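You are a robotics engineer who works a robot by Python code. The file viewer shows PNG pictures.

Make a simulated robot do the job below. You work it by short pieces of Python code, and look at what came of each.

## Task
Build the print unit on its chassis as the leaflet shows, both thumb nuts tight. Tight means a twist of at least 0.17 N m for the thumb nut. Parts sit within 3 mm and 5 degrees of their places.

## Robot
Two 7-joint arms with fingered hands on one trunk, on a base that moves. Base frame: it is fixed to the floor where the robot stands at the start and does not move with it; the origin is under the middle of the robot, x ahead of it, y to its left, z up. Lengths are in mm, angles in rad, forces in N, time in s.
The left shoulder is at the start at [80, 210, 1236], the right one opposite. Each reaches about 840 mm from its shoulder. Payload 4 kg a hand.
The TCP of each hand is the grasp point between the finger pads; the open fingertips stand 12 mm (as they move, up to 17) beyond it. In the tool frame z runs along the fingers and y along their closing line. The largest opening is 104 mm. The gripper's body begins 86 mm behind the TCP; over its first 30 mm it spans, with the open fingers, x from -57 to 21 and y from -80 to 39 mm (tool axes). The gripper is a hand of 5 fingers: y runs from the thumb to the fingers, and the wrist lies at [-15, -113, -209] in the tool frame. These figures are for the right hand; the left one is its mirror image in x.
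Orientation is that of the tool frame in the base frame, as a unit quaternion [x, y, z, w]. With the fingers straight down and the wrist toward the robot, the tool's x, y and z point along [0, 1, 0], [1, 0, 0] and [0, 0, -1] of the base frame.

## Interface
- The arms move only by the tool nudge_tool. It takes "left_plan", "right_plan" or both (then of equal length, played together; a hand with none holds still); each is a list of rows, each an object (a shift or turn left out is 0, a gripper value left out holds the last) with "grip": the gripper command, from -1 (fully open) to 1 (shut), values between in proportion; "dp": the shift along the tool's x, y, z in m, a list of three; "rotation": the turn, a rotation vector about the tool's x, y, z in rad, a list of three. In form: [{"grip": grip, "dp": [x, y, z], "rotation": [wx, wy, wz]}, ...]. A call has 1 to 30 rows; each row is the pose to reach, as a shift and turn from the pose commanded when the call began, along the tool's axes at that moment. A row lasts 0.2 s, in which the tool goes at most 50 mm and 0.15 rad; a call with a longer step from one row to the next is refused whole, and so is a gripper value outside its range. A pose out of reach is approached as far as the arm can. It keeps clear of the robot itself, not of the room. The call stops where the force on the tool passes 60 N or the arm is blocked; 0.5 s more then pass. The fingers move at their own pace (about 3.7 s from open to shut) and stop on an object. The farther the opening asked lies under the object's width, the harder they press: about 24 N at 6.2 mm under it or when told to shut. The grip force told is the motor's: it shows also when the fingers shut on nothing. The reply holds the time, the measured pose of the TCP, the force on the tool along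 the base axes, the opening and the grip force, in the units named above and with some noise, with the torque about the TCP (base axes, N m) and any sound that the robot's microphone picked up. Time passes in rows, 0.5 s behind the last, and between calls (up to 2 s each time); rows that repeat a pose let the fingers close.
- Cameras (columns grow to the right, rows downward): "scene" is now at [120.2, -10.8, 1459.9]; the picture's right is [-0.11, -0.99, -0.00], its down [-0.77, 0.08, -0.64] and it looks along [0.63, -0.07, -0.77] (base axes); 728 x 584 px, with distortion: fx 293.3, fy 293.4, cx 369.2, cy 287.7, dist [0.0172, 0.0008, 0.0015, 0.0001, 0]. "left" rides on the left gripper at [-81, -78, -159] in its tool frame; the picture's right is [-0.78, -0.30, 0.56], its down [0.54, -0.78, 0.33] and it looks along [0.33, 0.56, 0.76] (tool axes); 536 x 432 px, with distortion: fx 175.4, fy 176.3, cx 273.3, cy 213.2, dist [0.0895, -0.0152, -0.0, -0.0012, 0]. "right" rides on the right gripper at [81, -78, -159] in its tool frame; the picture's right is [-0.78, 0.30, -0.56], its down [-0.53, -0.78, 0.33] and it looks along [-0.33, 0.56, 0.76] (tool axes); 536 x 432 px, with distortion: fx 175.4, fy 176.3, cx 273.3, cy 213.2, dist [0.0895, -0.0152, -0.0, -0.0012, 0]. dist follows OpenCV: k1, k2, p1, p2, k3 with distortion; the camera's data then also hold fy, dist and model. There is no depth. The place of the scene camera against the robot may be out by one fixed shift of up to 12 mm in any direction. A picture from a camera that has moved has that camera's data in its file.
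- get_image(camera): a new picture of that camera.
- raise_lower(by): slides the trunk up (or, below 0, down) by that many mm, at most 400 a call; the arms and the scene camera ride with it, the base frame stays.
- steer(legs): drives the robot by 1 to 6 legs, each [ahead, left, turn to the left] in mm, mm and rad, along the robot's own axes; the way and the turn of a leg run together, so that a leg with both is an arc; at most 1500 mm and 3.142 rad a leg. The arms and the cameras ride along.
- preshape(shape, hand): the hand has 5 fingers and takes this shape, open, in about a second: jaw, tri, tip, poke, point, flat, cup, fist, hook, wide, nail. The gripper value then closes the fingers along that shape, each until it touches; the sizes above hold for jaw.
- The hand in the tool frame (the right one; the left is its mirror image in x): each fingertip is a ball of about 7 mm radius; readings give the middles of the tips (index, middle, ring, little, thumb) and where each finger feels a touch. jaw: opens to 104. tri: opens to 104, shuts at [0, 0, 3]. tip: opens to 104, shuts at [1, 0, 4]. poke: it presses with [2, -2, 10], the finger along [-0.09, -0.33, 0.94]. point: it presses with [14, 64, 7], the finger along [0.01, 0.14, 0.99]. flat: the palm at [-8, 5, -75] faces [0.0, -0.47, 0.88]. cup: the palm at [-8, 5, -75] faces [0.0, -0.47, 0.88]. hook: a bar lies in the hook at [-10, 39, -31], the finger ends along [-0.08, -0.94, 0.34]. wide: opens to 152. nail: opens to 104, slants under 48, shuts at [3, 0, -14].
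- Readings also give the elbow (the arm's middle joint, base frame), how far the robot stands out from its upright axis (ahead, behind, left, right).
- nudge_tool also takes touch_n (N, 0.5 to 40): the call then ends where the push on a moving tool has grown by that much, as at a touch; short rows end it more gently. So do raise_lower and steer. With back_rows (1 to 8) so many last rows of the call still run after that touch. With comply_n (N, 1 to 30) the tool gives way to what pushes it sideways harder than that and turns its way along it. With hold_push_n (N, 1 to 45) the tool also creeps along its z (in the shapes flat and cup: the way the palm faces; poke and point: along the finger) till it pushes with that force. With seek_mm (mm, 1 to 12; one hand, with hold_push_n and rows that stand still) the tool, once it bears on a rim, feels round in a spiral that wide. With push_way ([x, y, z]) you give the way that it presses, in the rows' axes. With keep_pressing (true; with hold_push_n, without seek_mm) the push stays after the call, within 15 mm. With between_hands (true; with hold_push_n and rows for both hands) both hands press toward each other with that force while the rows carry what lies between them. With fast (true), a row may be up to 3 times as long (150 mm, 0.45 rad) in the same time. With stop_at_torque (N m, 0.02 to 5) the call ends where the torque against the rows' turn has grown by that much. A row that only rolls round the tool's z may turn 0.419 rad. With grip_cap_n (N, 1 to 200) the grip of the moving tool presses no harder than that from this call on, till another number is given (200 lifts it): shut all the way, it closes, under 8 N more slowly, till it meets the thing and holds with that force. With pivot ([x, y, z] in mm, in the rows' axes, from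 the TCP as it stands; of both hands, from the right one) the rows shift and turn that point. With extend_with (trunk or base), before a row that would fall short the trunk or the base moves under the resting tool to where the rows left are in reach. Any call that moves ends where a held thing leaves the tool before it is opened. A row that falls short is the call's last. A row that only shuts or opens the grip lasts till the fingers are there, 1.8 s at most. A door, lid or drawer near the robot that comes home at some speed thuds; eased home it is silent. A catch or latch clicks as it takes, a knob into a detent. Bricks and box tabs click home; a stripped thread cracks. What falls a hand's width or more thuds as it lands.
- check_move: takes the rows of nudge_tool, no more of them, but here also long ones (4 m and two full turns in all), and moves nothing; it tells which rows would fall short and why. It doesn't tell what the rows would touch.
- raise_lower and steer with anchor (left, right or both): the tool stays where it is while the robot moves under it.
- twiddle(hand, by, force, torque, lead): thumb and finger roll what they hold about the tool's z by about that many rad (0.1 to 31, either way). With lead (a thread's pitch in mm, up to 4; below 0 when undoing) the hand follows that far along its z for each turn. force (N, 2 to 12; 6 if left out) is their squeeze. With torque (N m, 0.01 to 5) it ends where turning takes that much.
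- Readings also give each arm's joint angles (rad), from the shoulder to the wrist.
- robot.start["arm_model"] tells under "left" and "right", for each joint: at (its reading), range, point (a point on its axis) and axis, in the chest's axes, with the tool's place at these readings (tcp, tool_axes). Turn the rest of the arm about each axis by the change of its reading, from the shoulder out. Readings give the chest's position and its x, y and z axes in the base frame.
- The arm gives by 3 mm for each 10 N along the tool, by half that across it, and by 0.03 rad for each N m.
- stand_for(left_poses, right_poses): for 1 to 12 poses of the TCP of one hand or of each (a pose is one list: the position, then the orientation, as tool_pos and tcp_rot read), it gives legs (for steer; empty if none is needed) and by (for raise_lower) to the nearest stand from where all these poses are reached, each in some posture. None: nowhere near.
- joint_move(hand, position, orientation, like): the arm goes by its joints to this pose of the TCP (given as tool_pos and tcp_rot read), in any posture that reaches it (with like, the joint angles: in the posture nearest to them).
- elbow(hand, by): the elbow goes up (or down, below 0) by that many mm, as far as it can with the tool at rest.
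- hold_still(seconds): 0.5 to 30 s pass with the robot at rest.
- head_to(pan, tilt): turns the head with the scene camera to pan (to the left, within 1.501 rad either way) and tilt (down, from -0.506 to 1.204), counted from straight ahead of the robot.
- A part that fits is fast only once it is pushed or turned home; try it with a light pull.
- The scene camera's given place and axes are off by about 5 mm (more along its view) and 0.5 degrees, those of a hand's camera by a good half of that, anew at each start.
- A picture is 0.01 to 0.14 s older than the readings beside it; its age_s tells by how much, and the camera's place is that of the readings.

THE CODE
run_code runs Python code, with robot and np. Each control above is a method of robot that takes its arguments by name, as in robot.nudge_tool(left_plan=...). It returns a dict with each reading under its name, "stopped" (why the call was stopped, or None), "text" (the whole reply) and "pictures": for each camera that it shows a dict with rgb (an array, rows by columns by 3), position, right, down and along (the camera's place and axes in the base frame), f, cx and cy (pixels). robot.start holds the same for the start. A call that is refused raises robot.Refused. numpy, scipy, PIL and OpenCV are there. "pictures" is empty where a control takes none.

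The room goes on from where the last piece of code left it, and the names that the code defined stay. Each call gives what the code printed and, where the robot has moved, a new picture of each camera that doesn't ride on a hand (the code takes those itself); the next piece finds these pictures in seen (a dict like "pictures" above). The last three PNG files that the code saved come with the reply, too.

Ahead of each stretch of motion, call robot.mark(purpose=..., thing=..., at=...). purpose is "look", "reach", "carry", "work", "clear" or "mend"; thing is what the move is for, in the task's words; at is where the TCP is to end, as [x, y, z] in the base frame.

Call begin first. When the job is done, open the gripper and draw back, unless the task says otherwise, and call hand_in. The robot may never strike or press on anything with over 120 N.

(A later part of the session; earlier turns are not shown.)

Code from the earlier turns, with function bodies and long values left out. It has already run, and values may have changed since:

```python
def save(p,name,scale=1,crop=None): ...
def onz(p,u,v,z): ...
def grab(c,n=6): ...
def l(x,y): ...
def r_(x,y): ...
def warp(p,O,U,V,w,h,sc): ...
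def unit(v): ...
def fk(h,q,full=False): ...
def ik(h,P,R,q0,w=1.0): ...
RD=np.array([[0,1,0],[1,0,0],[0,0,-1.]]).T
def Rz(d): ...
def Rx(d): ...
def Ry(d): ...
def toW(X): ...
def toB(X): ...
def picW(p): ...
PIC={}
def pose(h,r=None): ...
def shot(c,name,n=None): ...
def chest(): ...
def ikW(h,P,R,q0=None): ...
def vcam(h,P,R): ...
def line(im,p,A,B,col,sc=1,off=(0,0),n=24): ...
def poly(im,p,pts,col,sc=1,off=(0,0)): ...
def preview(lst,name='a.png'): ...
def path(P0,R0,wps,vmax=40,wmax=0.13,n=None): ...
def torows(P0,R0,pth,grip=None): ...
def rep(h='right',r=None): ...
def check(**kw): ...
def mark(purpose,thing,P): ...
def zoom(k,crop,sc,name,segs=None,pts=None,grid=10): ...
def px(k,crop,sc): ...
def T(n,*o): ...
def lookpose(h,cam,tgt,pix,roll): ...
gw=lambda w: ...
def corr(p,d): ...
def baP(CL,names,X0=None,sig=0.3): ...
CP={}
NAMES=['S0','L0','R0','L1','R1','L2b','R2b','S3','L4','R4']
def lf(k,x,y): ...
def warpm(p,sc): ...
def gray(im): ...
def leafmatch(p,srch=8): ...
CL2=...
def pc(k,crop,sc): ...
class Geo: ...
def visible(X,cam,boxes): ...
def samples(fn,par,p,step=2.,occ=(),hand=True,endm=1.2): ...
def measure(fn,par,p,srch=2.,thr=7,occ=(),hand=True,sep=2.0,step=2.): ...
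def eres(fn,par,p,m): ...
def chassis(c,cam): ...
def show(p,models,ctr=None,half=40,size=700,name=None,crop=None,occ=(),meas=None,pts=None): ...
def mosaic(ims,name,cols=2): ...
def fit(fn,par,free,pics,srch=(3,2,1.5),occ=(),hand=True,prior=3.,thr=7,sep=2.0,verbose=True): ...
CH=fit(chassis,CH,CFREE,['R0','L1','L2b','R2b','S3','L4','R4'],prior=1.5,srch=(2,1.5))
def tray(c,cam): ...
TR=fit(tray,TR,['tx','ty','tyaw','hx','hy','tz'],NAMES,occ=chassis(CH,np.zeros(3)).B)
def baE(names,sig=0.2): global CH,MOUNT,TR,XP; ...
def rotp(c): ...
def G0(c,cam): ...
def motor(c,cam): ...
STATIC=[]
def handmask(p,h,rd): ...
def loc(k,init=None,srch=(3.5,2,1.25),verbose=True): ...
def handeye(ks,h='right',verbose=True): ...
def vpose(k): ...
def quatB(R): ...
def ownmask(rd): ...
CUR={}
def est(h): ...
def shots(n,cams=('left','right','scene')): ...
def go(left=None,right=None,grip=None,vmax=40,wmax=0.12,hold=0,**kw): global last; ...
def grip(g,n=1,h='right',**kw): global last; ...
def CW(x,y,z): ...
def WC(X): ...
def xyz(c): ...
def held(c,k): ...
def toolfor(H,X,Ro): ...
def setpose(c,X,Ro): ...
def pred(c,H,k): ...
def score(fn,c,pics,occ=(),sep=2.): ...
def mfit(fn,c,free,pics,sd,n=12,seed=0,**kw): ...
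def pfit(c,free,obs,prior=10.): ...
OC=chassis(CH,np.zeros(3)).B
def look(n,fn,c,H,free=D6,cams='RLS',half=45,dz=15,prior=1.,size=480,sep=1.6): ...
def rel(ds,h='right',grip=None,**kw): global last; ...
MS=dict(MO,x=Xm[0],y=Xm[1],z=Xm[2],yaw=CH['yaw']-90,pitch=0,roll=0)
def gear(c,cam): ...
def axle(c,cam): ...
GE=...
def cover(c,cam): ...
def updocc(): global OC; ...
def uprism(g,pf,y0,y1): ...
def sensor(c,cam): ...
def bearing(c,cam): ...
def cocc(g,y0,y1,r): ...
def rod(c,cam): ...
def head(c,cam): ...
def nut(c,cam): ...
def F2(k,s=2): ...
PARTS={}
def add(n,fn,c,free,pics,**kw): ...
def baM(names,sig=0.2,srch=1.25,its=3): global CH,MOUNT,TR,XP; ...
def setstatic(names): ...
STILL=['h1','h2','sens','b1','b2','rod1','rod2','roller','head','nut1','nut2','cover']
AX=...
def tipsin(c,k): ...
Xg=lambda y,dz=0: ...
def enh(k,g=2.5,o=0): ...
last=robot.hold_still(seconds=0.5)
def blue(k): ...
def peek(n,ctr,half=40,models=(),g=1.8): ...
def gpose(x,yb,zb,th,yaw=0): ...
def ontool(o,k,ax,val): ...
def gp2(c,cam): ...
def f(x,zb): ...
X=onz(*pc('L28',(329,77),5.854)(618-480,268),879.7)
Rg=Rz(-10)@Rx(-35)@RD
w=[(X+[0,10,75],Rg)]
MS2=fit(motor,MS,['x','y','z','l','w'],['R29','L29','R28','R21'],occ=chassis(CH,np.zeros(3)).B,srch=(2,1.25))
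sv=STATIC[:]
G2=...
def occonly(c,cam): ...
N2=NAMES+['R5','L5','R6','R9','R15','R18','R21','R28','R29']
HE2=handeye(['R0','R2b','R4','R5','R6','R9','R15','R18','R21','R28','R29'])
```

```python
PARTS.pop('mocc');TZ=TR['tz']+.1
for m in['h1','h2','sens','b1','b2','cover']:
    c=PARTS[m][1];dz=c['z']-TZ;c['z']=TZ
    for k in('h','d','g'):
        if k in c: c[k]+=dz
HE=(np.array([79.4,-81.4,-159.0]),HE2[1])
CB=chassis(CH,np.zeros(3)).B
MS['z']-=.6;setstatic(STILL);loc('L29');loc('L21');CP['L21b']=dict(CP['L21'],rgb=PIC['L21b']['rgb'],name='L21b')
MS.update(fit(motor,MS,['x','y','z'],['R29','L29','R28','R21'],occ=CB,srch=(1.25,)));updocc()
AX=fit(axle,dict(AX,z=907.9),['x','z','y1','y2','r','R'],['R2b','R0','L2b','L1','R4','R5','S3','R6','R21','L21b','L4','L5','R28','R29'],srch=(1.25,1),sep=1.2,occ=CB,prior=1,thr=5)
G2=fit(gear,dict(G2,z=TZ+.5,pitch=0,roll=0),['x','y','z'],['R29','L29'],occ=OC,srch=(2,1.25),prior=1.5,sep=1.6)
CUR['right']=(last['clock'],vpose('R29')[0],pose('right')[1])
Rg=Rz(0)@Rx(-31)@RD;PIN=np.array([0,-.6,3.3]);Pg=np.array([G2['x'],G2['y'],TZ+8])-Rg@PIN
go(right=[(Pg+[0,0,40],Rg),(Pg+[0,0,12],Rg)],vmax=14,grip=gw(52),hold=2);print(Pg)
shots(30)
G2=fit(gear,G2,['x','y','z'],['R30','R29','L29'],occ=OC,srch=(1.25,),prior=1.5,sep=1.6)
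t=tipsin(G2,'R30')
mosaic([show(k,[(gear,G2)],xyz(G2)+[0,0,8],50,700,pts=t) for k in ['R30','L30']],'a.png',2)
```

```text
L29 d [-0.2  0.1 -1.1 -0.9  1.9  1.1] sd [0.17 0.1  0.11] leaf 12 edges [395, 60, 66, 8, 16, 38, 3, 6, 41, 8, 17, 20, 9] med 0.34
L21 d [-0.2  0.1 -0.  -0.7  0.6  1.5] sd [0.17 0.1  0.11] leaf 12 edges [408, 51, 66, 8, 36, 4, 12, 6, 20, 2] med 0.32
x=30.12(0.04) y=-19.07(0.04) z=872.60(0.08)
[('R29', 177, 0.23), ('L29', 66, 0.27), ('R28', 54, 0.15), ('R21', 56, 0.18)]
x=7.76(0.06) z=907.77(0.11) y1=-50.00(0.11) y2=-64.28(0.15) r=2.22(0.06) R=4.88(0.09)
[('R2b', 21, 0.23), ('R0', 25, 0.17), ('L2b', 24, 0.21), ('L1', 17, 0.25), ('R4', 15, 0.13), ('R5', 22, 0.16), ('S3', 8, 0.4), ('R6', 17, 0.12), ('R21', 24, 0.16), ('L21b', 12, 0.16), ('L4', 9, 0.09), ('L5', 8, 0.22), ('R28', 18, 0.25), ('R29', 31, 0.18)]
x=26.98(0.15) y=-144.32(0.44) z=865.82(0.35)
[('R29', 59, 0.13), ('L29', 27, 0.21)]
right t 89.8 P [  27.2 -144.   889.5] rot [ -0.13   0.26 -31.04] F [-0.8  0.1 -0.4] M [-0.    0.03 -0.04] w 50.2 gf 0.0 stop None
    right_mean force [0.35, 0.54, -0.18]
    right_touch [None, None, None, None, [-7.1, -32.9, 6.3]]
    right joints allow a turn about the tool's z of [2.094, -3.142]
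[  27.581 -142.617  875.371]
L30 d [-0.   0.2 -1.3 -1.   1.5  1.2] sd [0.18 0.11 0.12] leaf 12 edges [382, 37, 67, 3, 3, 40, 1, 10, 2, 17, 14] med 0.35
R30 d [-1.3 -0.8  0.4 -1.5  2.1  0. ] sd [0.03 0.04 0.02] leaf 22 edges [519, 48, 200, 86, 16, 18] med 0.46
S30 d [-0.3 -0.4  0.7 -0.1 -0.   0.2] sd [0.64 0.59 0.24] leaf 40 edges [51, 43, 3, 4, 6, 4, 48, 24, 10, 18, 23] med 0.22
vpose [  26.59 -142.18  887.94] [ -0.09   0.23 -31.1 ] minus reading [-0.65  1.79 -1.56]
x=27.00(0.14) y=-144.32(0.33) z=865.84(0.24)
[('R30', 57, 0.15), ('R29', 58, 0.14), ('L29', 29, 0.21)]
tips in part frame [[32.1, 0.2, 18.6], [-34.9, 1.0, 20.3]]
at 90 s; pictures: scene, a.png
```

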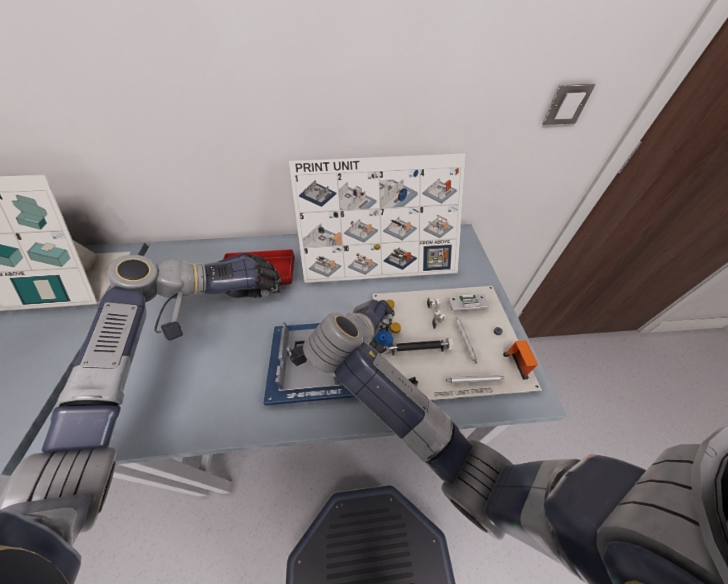

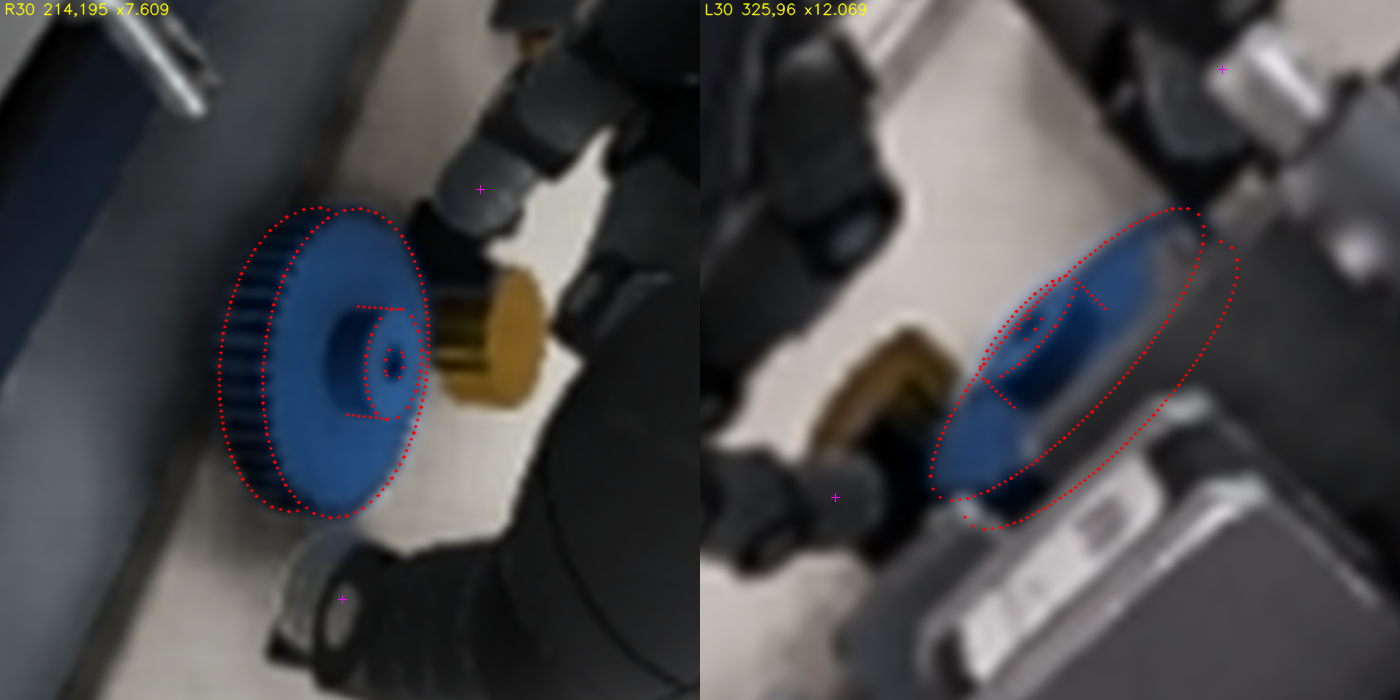

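```python
Rg=Ry(1.2)@Rx(-31)@RD
if (Rg@[0,1,0])[2]<0: Rg=Ry(-1.2)@Rx(-31)@RD
Pg=np.array([G2['x']+.3,G2['y'],TZ+8])-Rg@PIN
go(right=[(Pg+[0,.6,7],Rg),(Pg+[0,0,2],Rg),(Pg+[0,0,-1.6],Rg)],vmax=2,touch_n=3,hold=3);print(Pg)
shots(31);t=tipsin(G2,'R31')
```

```text
right t 91.8 P [  28.9 -143.9  882. ] rot [ -0.36  -0.9  -30.74] F [-0.1 -0.3  0.5] M [0.01 0.04 0.  ] w 51.4 gf 0.1 stop stopped in row 8 (right hand): the force on the tool changed by as much as was asked; the commanded pose now lies on the row's line, as far along as the tool got
    right_touch [None, None, None, None, [2.8, -38.2, 11.5]]
    right joints allow a turn about the tool's z of [2.094, -3.491]
    stopped in row 8 (right hand) the force on the tool changed by as much as was asked; the commanded pose now lies on the row's line, as far along as the tool got
[  27.844 -142.619  875.383]
L31 d [ 0.1  0.3 -1.  -1.   1.5  0.7] sd [0.19 0.13 0.12] leaf 12 edges [387, 33, 67, 3, 15, 9, 2, 18, 17] med 0.34
R31 d [-1.9 -0.9 -0.3 -0.9  2.3 -1.1] sd [0.03 0.03 0.02] leaf 22 edges [468, 41, 208, 97, 21, 17] med 0.46
S31 d [-0.1 -0.1  0.7  0.2 -0.2  0.2] sd [0.63 0.57 0.24] leaf 40 edges [57, 44, 3, 4, 5, 5, 48, 23, 12, 18, 23] med 0.22
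vpose [  28.17 -142.67  878.67] [ -0.25  -0.83 -30.97] minus reading [-0.75  1.21 -3.33]
tips in part frame [[33.9, -0.4, 10.3], [-33.3, 0.2, 10.4]]
at 92 s; pictures: scene
```

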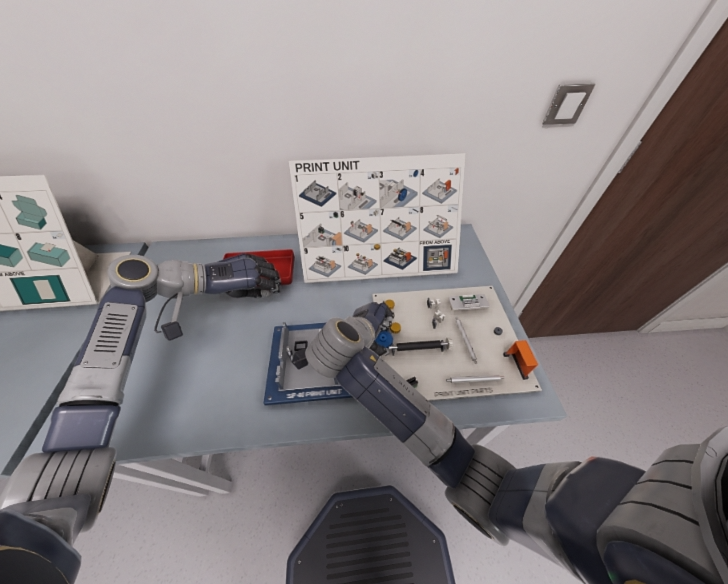

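```python
rel([[-.2,0,-.3]]*3,grip=1,grip_cap_n=9);print(last['right_fingertips'])
rel([[0,0,2],[0,0,4],[0,0,5],[0,0,5]]);print(last['right_fingertips'])
shots(32)
G3=fit(gear,dict(G2,z=G2['z']+3),['x','y','z','pitch','roll'],['R32','L32'],occ=OC,srch=(2.5,1.5,1.25),prior=2,sep=1.6)
t=tipsin(G3,'R32');P_,R_=vpose('R32');print([((P_+R_@q-xyz(G3))@rotp(G3)).round(1) for q in last.get('right_touch',[]) if q])
mosaic([show(enh(k,1.8),ms,xyz(G2)+[0,0,8],45,700) for ms in([(gear,G3)],[]) for k in ['R32','L32']],'a.png',2)
```

```text
right t 93.7 P [  28.9 -143.9  882.5] rot [ -0.38  -0.99 -30.8 ] F [-0.3 -0.   2.6] M [-0.01 -0.01  0.02] w 38.0 gf 9.0 stop None
    right_mean force [-0.56, -0.49, 2.72]
    right_touch [[1.7, 19.3, 4.9], None, None, None, [2.0, -22.9, 3.4]]
    right joints allow a turn about the tool's z of [2.094, -3.491]
[[0.2, 24.4, 3.5], [-8.6, -3.1, -56.1], [-25.1, -7.7, -63.6], [-37.4, -6.8, -68.1], [-0.8, -27.9, 3.1]]
right t 94.7 P [  27.6 -144.2  885.2] rot [ -0.19  -0.88 -30.83] F [-0.1 -0.4  0.1] M [0.02 0.01 0.01] w 28.4 gf 9.0 stop None
    right_touch [[4.1, 17.4, 10.7], None, None, None, [2.7, -22.9, 11.1]]
    right joints allow a turn about the tool's z of [2.094, -3.491]
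[[0.2, 16.6, 2.7], [-8.1, -2.1, -57.5], [-24.8, -3.7, -65.1], [-37.0, -5.6, -69.5], [0.6, -20.9, 2.6]]
L32 d [ 0.1  0.2 -1.2 -1.   1.4  0.9] sd [0.18 0.12 0.12] leaf 12 edges [385, 35, 67, 3, 3, 27, 2, 19, 5] med 0.35
R32 d [-1.3 -0.7  0.2 -0.3  3.5 -1. ] sd [0.03 0.03 0.02] leaf 22 edges [483, 45, 205, 94, 19, 17] med 0.47
S32 d [-0.1 -0.   0.6  0.3 -0.3  0.1] sd [0.63 0.57 0.24] leaf 40 edges [56, 44, 3, 4, 5, 4, 48, 24, 11, 18, 23] med 0.21
vpose [  27.38 -142.74  883.55] [ -0.25  -0.89 -30.99] minus reading [-0.25  1.41 -1.65]
x=31.68(0.80) y=-150.59(1.21) z=863.34(0.62) pitch=0.05(1.17) roll=8.54(1.53)
[('R32', 25, 0.19), ('L32', 16, 0.34)]
tips in part frame [[12.3, 9.3, 16.9], [-25.2, 9.4, 16.1]]
[array([13.3,  7.2,  8.2]), array([-27. ,   5.6,   8.2])]
at 95 s; pictures: scene, a.png
```

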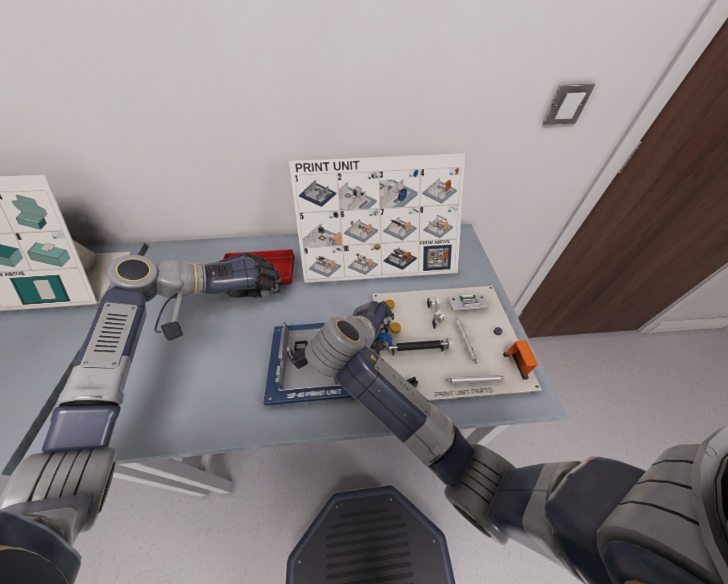

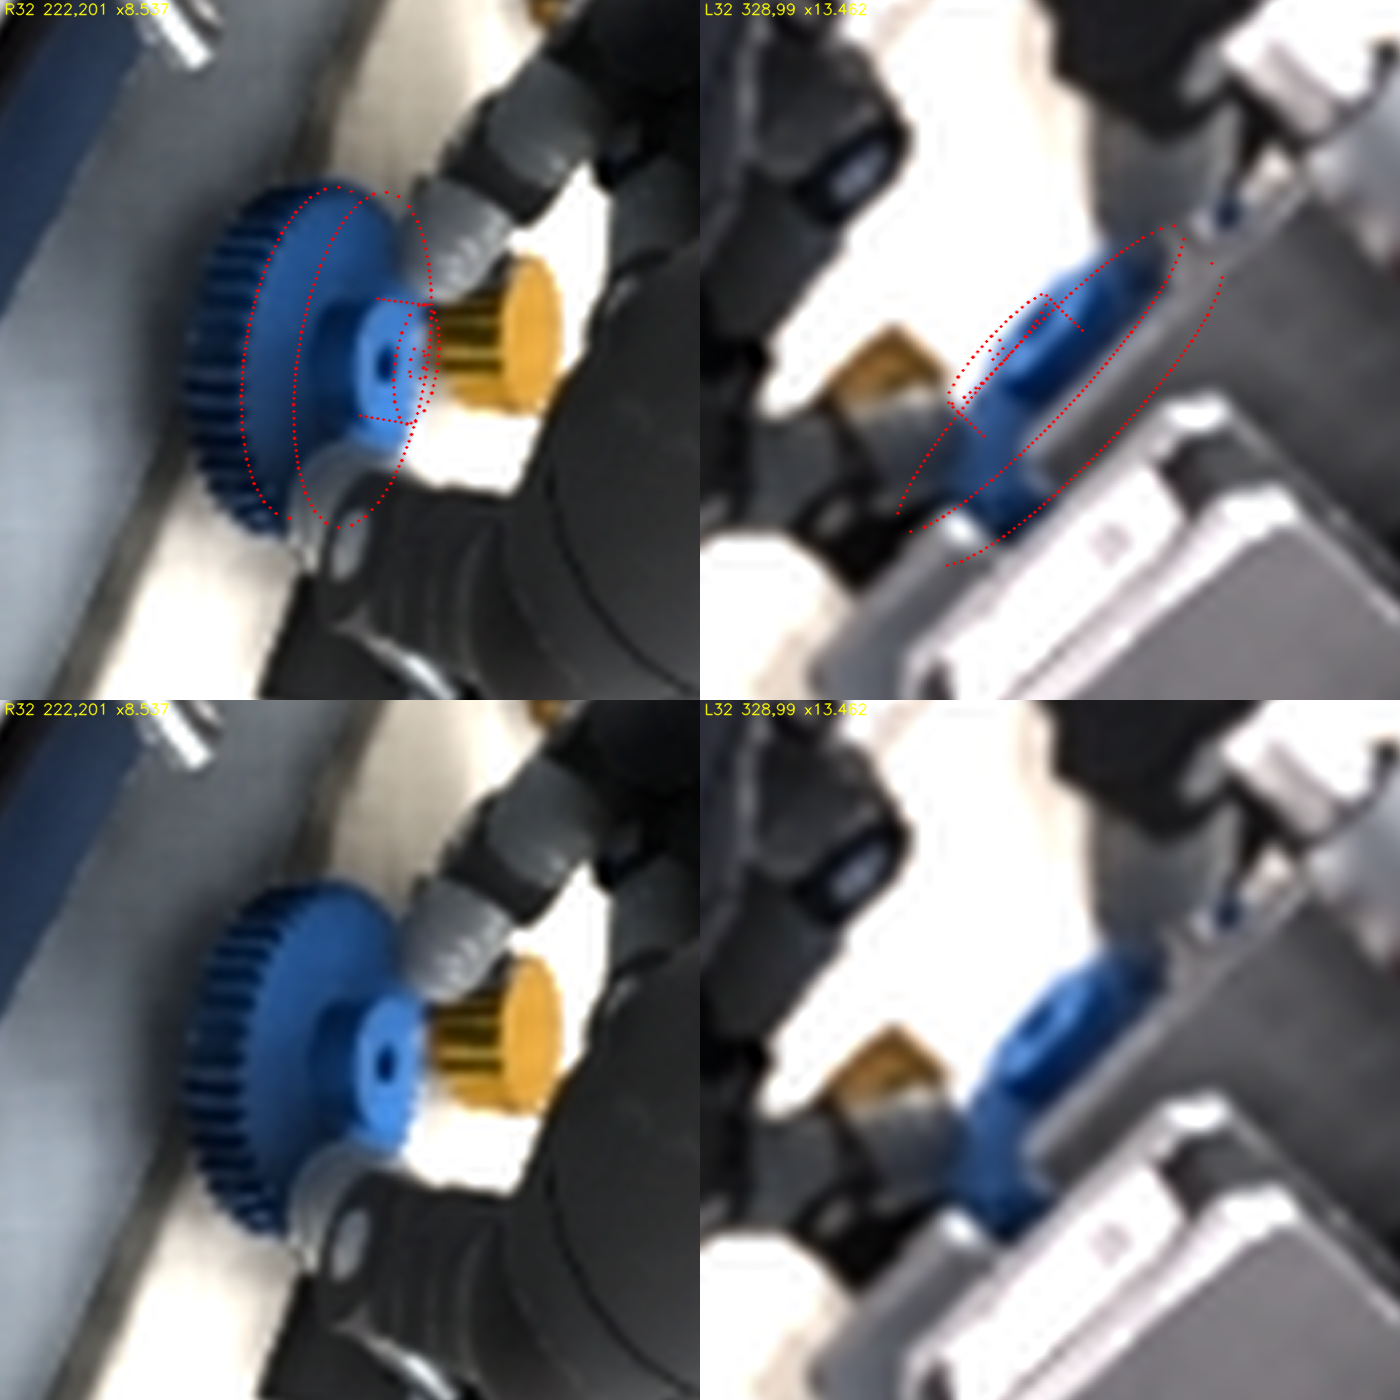

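```python
P0,R0_=est('right')
rel([[0,0,-1]],grip=gw(42))
go(right=[(P0+[0,3,22],R0_),([27,-141,915],RD)],vmax=12,wmax=.09)
last=robot.preshape(shape='nail',hand='right');print(last['right_fingertips'],last['right_width'])
grip(gw(27),2);print(last['right_fingertips'])
shots(33)
G2=fit(gear,dict(G2,y=-142),['x','y'],['R33','L33','S33'],occ=OC,srch=(2.5,1.5,1.25),prior=2,sep=1.6)
t=tipsin(G2,'R33')
mosaic([show(enh(k,1.4),[(gear,G2)],xyz(G2)+[0,0,30],60,700,pts=t) for k in ['R33','L33']]+[show(enh(k,1.4),[],[23.5,-413,870],25,700) for k in ['S33','L33']],'a.png',2)
```

```text
right t 95.4 P [  28.2 -144.   884.3] rot [ -0.23  -1.03 -30.81] F [0.9 0.9 3. ] M [ 0.01  0.06 -0.03] w 35.6 gf 0.1 stop None
    right_touch [None, None, None, None, [1.8, -24.5, 8.1]]
    right joints allow a turn about the tool's z of [2.094, -3.491]
right t 97.6 P [  27.8 -143.   916.7] rot [-0.02 -0.38  0.15] F [-0.4 -0.8 -0.7] M [ 0.04  0.   -0.02] w 43.2 gf 0.0 stop None
    right joints allow a turn about the tool's z of [3.142, -4.014]
[[-0.1, 58.2, 1.9], [-7.7, -3.9, -47.3], [-24.9, -6.8, -55.1], [-37.6, -8.4, -61.4], [1.8, -58.7, 1.8]] 99.3
right t 100.3 P [  28.  -142.7  916.7] rot [-0.02 -0.48  0.09] F [-0.5  0.4 -0.6] M [ 0.01 -0.01 -0.03] w 26.9 gf 0.0 stop None
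    right_mean force [0.07, -0.1, 0.03]
    right joints allow a turn about the tool's z of [3.142, -4.014]
[1.5, 19.2, -13.9] [1.7, -21.7, -15.1]
[[1.5, 19.2, -13.9], [-7.7, -3.9, -47.3], [-24.9, -6.8, -55.1], [-37.6, -8.4, -61.4], [1.7, -21.7, -15.1]]
L33 d [-0.   0.1 -1.2 -0.8  1.7  0.9] sd [0.17 0.1  0.11] leaf 12 edges [404, 54, 66, 8, 14, 33, 4, 6, 36, 5, 17, 20, 9] med 0.33
R33 d [-0.7  0.8  0.9  0.7  0.9 -0.8] sd [0.07 0.09 0.04] leaf 23 edges [648, 24, 108, 79, 30, 11] med 0.41
S33 d [-0.1 -0.5  0.7 -0.3 -0.2  0.2] sd [0.57 0.58 0.24] leaf 40 edges [139, 40, 8, 23, 23] med 0.25
vpose [  26.94 -142.38  916.22] [ 0.05 -0.47  0.03] minus reading [-1.03  0.37 -0.48]
x=26.86(0.39) y=-142.54(0.45)
[('R33', 18, 0.24), ('L33', 19, 0.76), ('S33', 4, 0.44)]
tips in part frame [[19.2, 1.7, 64.4], [-21.7, 1.8, 65.3]]
at 100 s; pictures: scene, a.png
```

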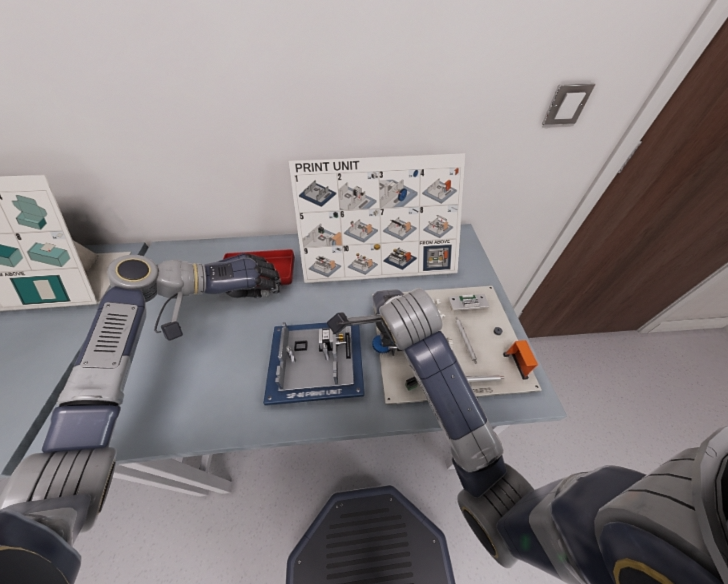

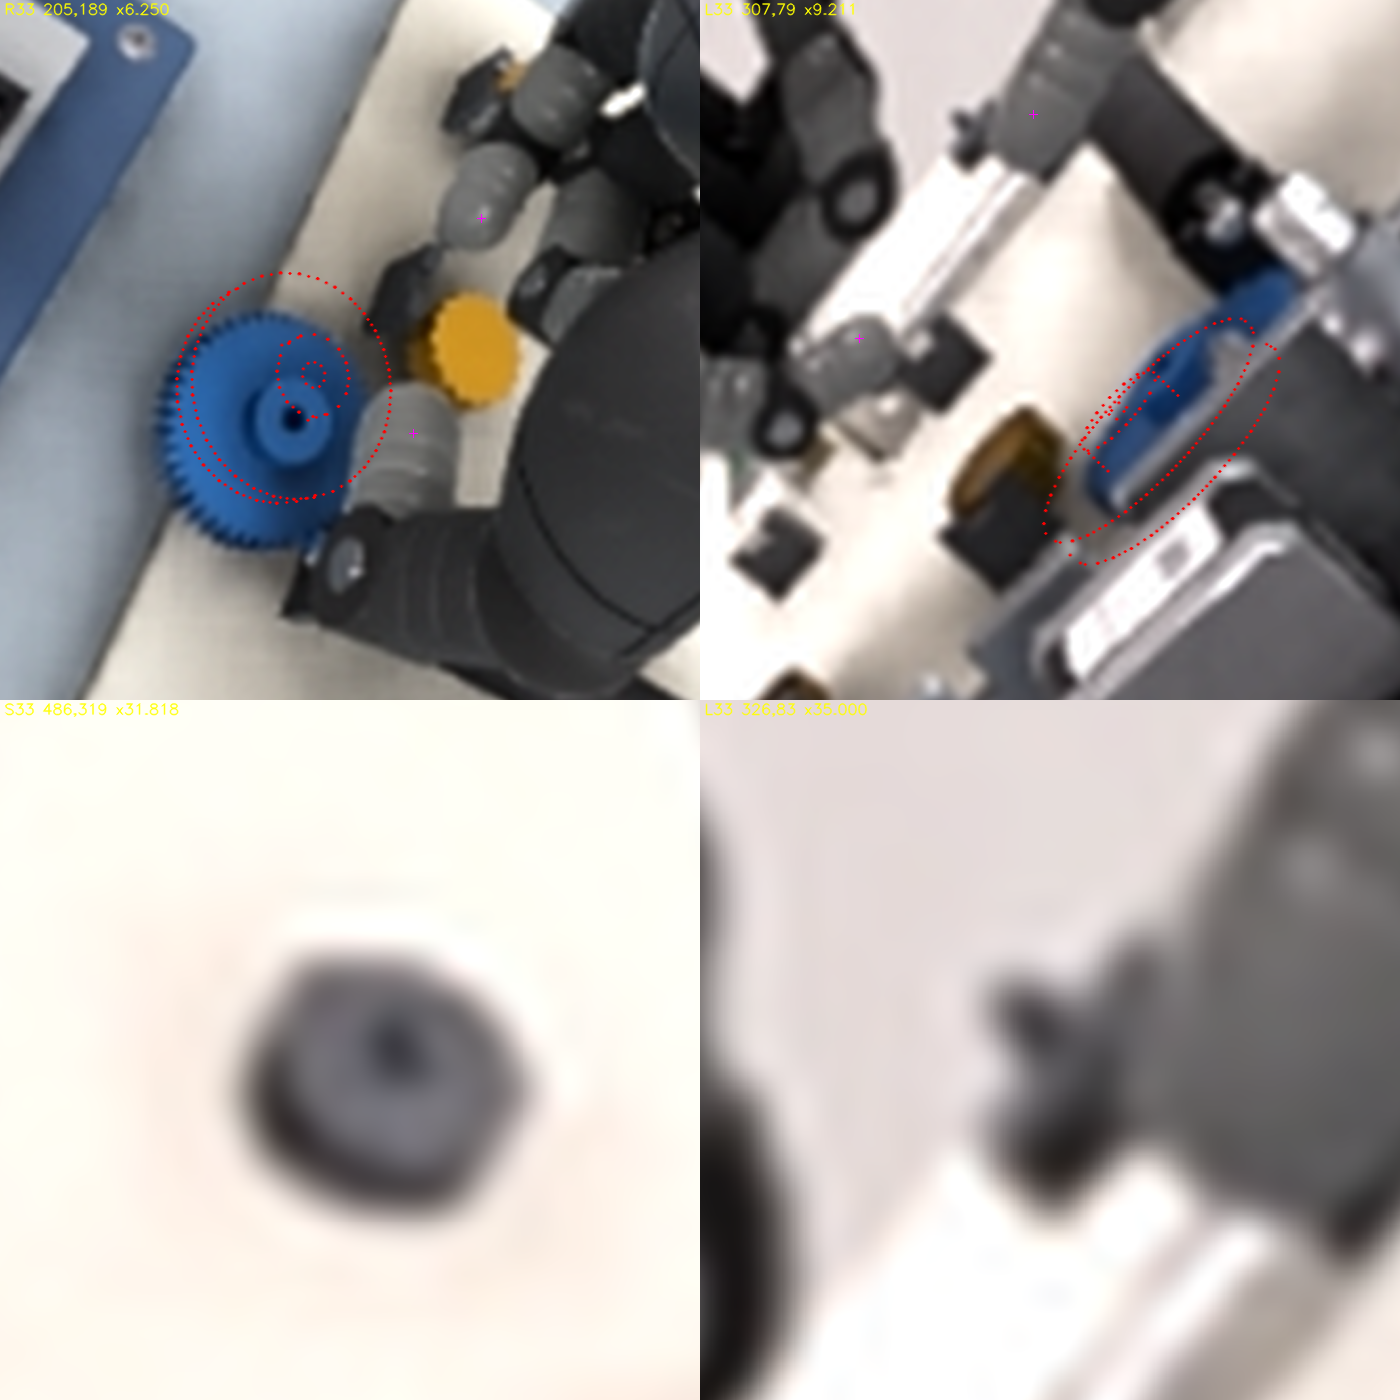

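```python
X=onz(*pc('R33',(205,189),6.25)(293,418),G2['z']+GE['hh']);print(X)
G2=fit(gear,dict(G2,x=X[0],y=X[1]),['x','y','z'],['R33','L33'],occ=OC,srch=(1.5,1.25),prior=dict(z=.3),sep=1.6)
NP=np.array([2.2,-.8,-14.5])
Pg=xyz(G2)+[0,0,GE['t']+8]-RD@NP
go(right=[(Pg+[0,0,22],RD),(Pg+[0,0,5],RD)],vmax=12,hold=1);print(Pg)
shots(34);t=tipsin(G2,'R34')
mosaic([show(enh(k,1.6),[(gear,G2)],xyz(G2)+[0,0,15],45,700,pts=t) for k in ['R34','L34']],'a.png',2)
```

```text
[  17.129 -141.935  880.339]
x=17.06(0.14) y=-142.21(0.17) z=865.73(0.22)
[('R33', 58, 0.16), ('L33', 25, 0.19)]
right t 101.9 P [  18.5 -146.   872.5] rot [0.23 0.09 0.07] F [0.9 0.2 0.9] M [-0.04  0.01  0.  ] w 27.8 gf 0.0 stop None
    right joints allow a turn about the tool's z of [3.142, -4.014]
[  17.861 -144.414  866.603]
L34 d [ 0.   0.2 -1.2 -0.6  1.7  0.6] sd [0.18 0.1  0.11] leaf 12 edges [400, 52, 63, 8, 31, 3, 11, 6, 20, 1, 8] med 0.32
R34 d [-0.9  1.8  0.9  2.1  0.7 -1.7] sd [0.06 0.06 0.03] leaf 20 edges [655, 15, 186, 106, 21] med 0.51
S34 d [-0.2 -0.6  0.7 -0.3 -0.   0.2] sd [0.57 0.58 0.24] leaf 40 edges [137, 51, 8, 1, 4, 1, 24, 23] med 0.24
vpose [  17.99 -144.48  870.07] [0.08 0.13 0.  ] minus reading [-0.5   1.49 -2.43]
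tips in part frame [[21.9, 0.2, 18.3], [-20.7, -0.6, 19.5]]
at 102 s; pictures: scene, a.png
```

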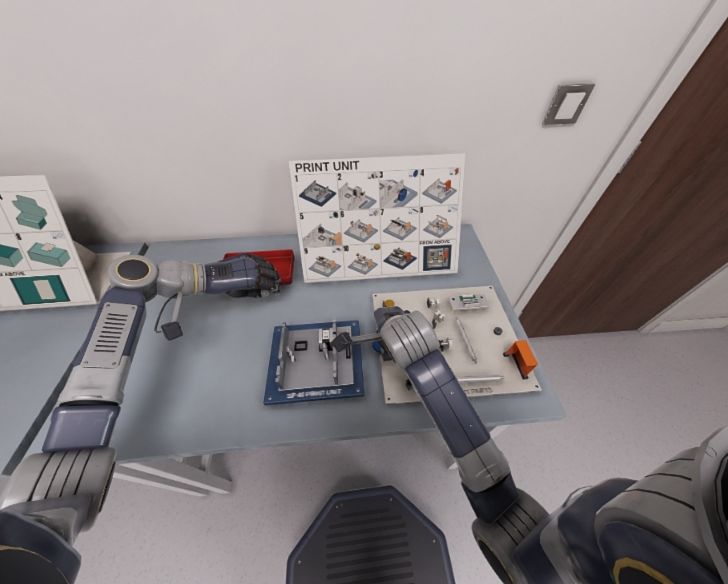

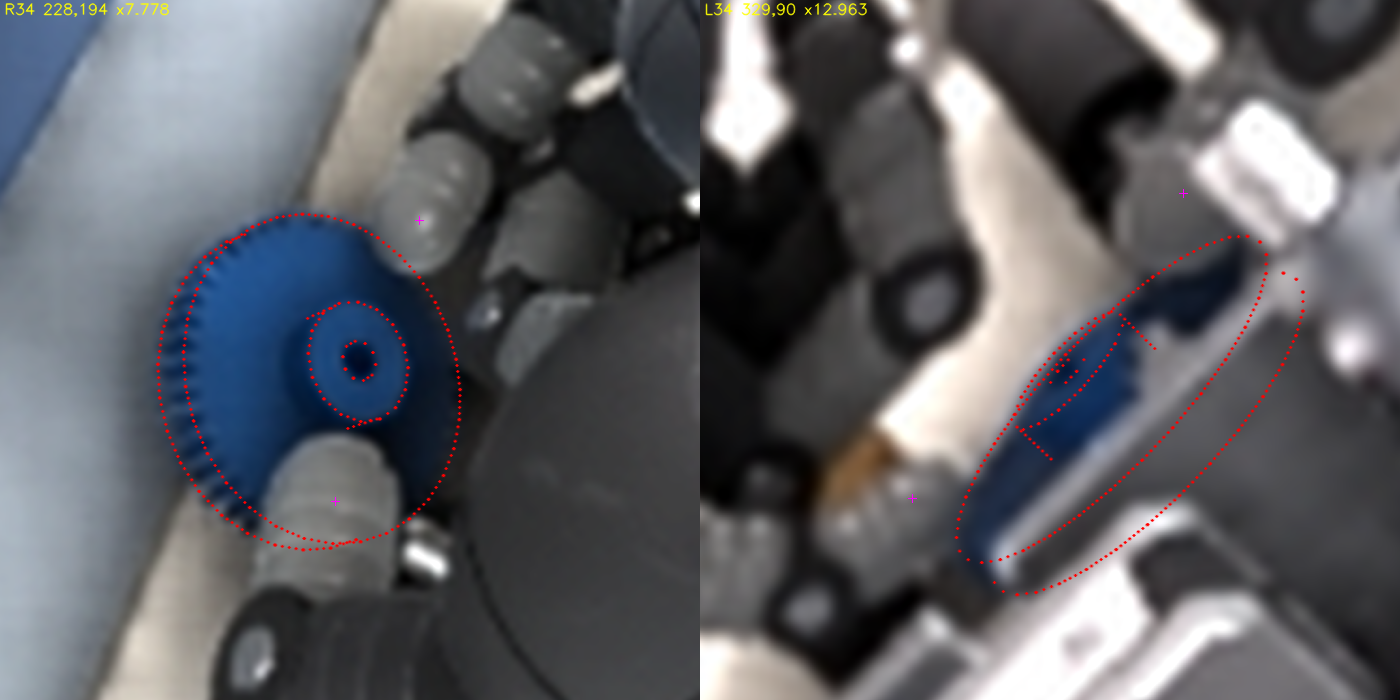

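```python
last=robot.nudge_tool(right_plan=[{'dp':[0,-.0004,0]}]*3+[{'dp':[0,-.0004,0],'grip':1}]*3,hold_push_n=3,grip_cap_n=6);rep();print(last['right_fingertips'])
shots(35)
G3=fit(gear,G2,['x','y'],['R35','L35'],occ=OC,srch=(2,1.25),prior=2,sep=1.6);t=tipsin(G3,'R35')
def touchin(c,k):
    P_,R_=vpose(k);print('touch in part frame',[((P_+R_@q-xyz(c))@rotp(c)).round(1).tolist() for q in last.get('right_touch',[]) if q])
touchin(G3,'R35')
mosaic([show(enh(k,1.6),[(gear,G3)],xyz(G2)+[0,0,15],45,700,pts=t) for k in ['R35','L35']],'a.png',2)
```

```text
right t 104.7 P [  17.4 -145.3  869.8] rot [-0.02 -0.13  0.19] F [0.4 0.1 4.2] M [ 0.01 -0.03 -0.02] w 10.3 gf 5.9 stop None
    right_mean force [0.1, -0.16, 2.56]
    right_touch [[5.0, 5.5, -10.6], None, None, None, [3.7, -11.8, -11.4]]
    right joints allow a turn about the tool's z of [3.142, -4.014]
[[3.4, 7.9, -13.4], [-7.5, -3.8, -55.9], [-24.7, -6.9, -62.7], [-35.3, -6.6, -68.5], [1.9, -18.1, -14.9]]
L35 d [ 0.   0.1 -1.2 -0.7  1.6  0.8] sd [0.17 0.1  0.11] leaf 12 edges [407, 52, 63, 8, 35, 4, 6, 6, 19, 3, 6] med 0.31
R35 d [-0.3 -0.3  1.   1.5  1.  -0.3] sd [0.05 0.06 0.03] leaf 20 edges [653, 14, 185, 104, 15] med 0.54
S35 d [-0.2 -0.5  0.7 -0.2 -0.1  0.3] sd [0.58 0.58 0.24] leaf 40 edges [136, 51, 9, 3, 4, 1, 23, 23] med 0.24
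vpose [  17.98 -144.53  868.2 ] [ 0.08 -0.08  0.1 ] minus reading [ 0.59  0.78 -1.6 ]
x=16.97(0.21) y=-141.83(0.30)
[('R35', 15, 0.17), ('L35', 13, 0.26)]
tips in part frame [[8.9, 0.7, 15.9], [-17.1, -0.9, 17.3]]
touch in part frame [[6.5, 2.3, 13.1], [-10.8, 1.0, 13.9]]
at 105 s; pictures: scene, a.png
```

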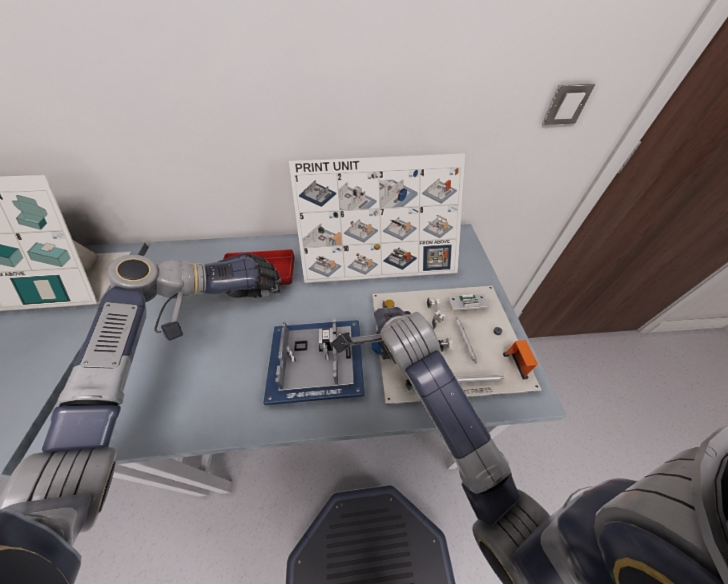

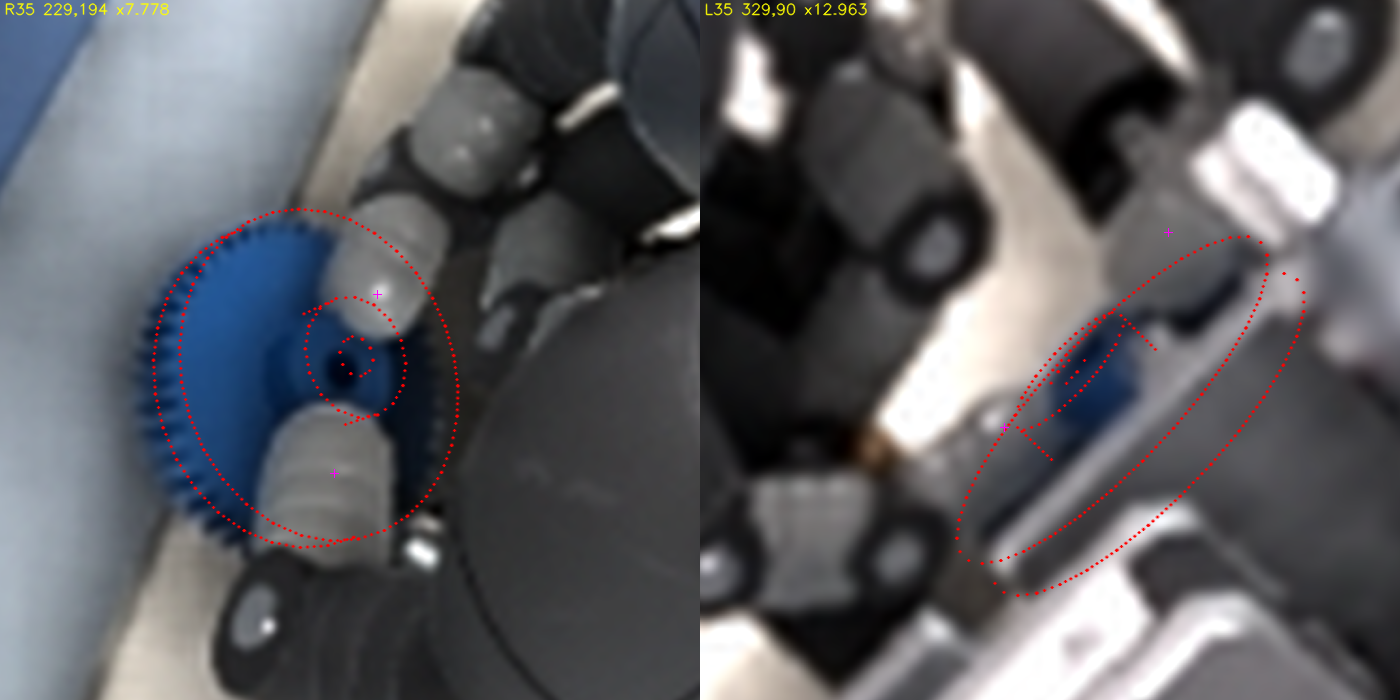

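```python
rel([[0,0,2.5],[0,0,5],[2,3,7],[4,6,9],[4,7,14],[4,7,20],[4,7,20]]);print(last['right_fingertips'])
shots(36)
X=onz(*pc('R35',(229,194),7.778)(342,372),G2['z']+GE['hh']);HD=held(dict(G2,x=X[0],y=X[1]),'R35');G3=pred(GE,HD,'R36')
mosaic([show(enh(k,1.6),[(gear,G3)],xyz(G3)+[0,0,15],45,700) for k in ['R36','L36']],'a.png',2)
```

```text
right t 106.2 P [  24.1 -140.4  888.6] rot [0.14 0.03 0.16] F [-0.4  0.6 -1.1] M [-0.01 -0.01  0.01] w 9.6 gf 6.1 stop None
    right_touch [[3.4, 2.5, -10.4], None, None, None, [3.6, -13.1, -11.9]]
    right joints allow a turn about the tool's z of [3.142, -4.014]
[[3.4, 7.9, -13.4], [-8.3, -2.7, -58.6], [-25.0, -4.3, -65.9], [-36.6, -5.4, -71.6], [2.8, -18.0, -15.0]]
L36 d [-0.1 -0.  -1.4 -0.9  1.6  1.2] sd [0.17 0.1  0.11] leaf 12 edges [404, 53, 65, 7, 37, 2, 13, 4, 20, 8, 9] med 0.34
R36 d [-1.1  1.3  1.  -0.6 -0.2 -2.8] sd [0.06 0.07 0.04] leaf 21 edges [675, 14, 126, 96, 34] med 0.45
S36 d [-0.1 -0.5  0.6 -0.2 -0.1  0.3] sd [0.57 0.58 0.24] leaf 40 edges [131, 46, 2, 23, 23] med 0.23
vpose [  22.01 -137.97  886.15] [0.15 0.05 0.04] minus reading [-2.1   2.48 -2.45]
at 106 s; pictures: scene, a.png
```

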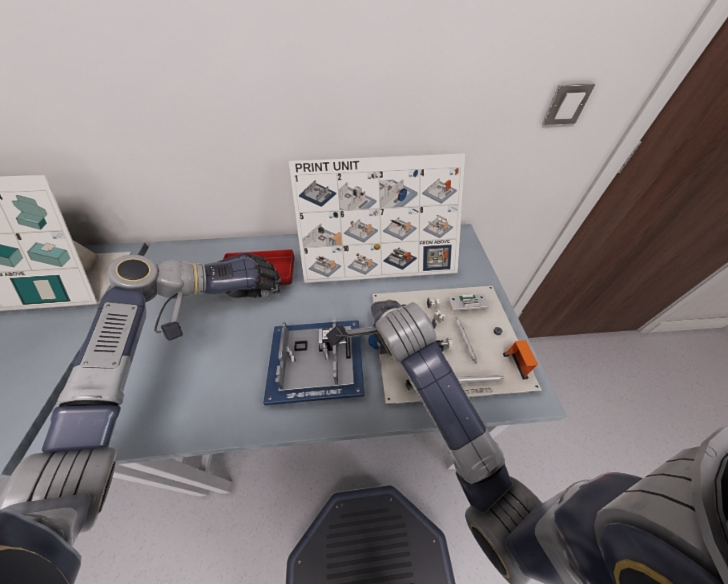

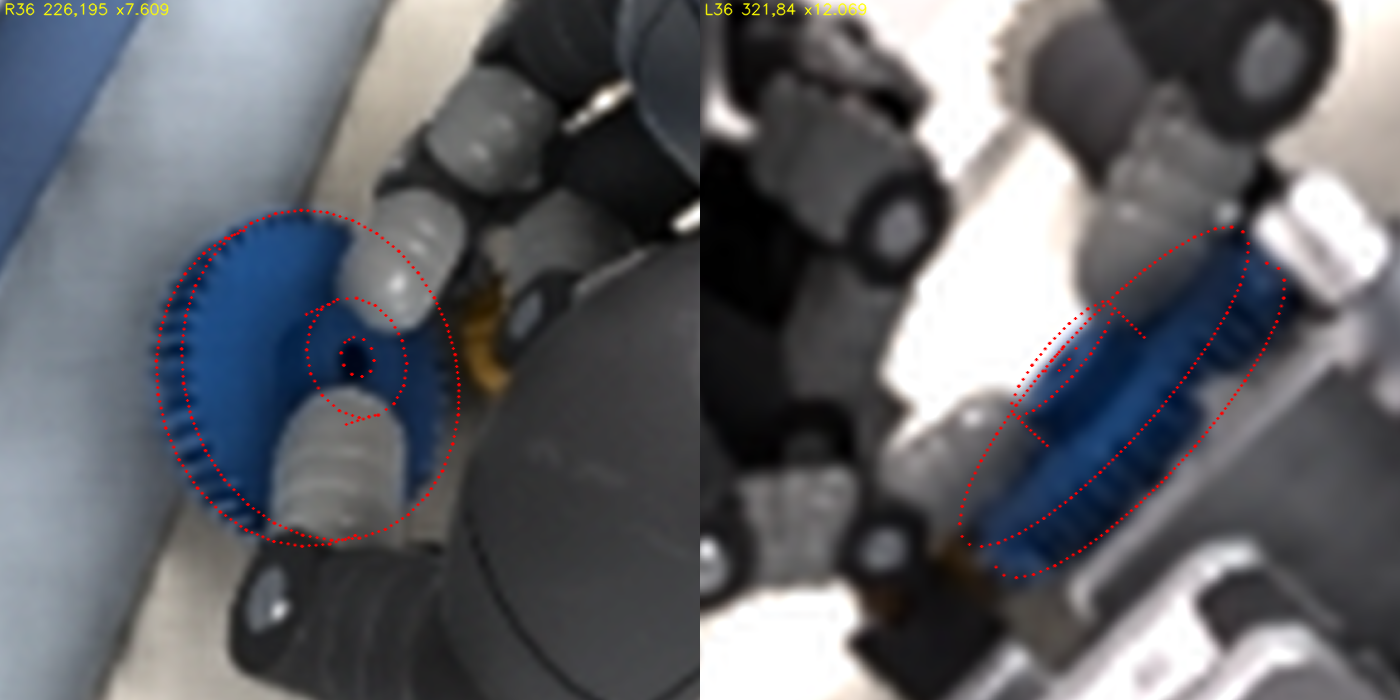

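```python
G3=fit(gear,G3,['x','y','z','pitch','roll'],['R36','L36'],occ=OC,srch=(1.5,1.25),prior=1.5,sep=1.6,thr=5)
HD=held(G3,'R36')
for k in['R19','L18']: loc(k)
CP['R19']['mask']=ownmask(CP['R19']['rd'])
GE.update(fit(gear,dict(GE,z=873.6,y=-413.7),['x','y','z'],['R18','R19','R2b','R1','L18','R15','S3'],prior=1.5,srch=(1.25,1),sep=1.6))
Ro=Rz(-20);P0,R0_=est('right')
w=[(P0+[0,0,22],R0_),toolfor(HD,[25,-190,915],Rz(-3)),toolfor(HD,xyz(GE)+[0,25,38],Ro),toolfor(HD,xyz(GE)+[0,0,22],Ro),toolfor(HD,xyz(GE)+[0,0,12],Ro)]
mark('mend','blue gear',toolfor(HD,xyz(GE),Ro)[0])
go(right=w,vmax=20,hold=2)
G3=look(37,gear,GE,HD,free=['x','y','z','pitch','roll'],dz=5,cams='RL')
```

```text
x=17.49(0.30) y=-133.22(0.30) z=882.74(0.53) pitch=3.19(1.23) roll=4.10(1.48)
[('R36', 36, 0.18), ('L36', 27, 0.14)]
R19 d [-1.3 -1.2  0.3 -1.   2.  -1. ] sd [0.12 0.06 0.04] leaf 0 edges [18, 60, 70, 81, 122, 45, 78, 102] med 0.48
L18 d [-0.1  0.1  0.1 -0.4  0.7  1.5] sd [0.17 0.09 0.11] leaf 12 edges [410, 58, 66, 8, 16, 40, 4, 6, 42, 10, 20, 22, 9] med 0.32
x=23.58(0.06) y=-413.85(0.10) z=873.53(0.10)
[('R18', 59, 0.18), ('R19', 55, 0.16), ('R2b', 69, 0.17), ('R1', 43, 0.26), ('L18', 31, 0.08), ('R15', 28, 0.09), ('S3', 55, 0.21)]
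right t 110.3 P [  26.2 -421.9  890.3] rot [-20.07  -1.4   -4.62] F [-1.  -0.4 -0.8] M [ 0.01  0.01 -0.02] w 10.0 gf 6.1 stop None
    right_mean force [0.17, -0.24, -0.54]
    right_touch [[3.1, 2.5, -10.0], None, None, None, [4.1, -12.5, -11.1]]
    right joints allow a turn about the tool's z of [3.491, -3.665]
L37 d [-0.1  0.1 -1.4 -0.7  1.6  1.2] sd [0.16 0.09 0.11] leaf 12 edges [414, 60, 65, 8, 17, 41, 4, 5, 43, 10, 20, 19, 9] med 0.33
R37 d [-0.3  0.5  0.5 -0.   1.9 -2.7] sd [0.22 0.13 0.09] leaf 0 edges [21, 31, 58, 83, 91, 32, 79, 79] med 0.39
S37 d [-0.4  0.3  0.7  0.7  0.1  0.4] sd [0.58 0.69 0.27] leaf 40 edges [163, 55, 31, 3, 5, 10, 6, 7, 52, 14, 23, 18] med 0.29
vpose [  25.49 -420.34  889.19] [-20.08  -1.33  -4.7 ] minus reading [-0.74  1.59 -1.11]
pred {'x': 22.97, 'y': -414.63, 'z': 885.24, 'yaw': -20.23, 'pitch': 0.28, 'roll': 0.11}
x=23.41(0.22) y=-414.95(0.28) z=883.97(0.33) pitch=-2.20(0.91) roll=2.33(0.83)
[('R37', 33, 0.08), ('L37', 27, 0.11)]
in chassis frame [  28.51 -418.44  883.97]
at 110 s; pictures: scene, a.png
```

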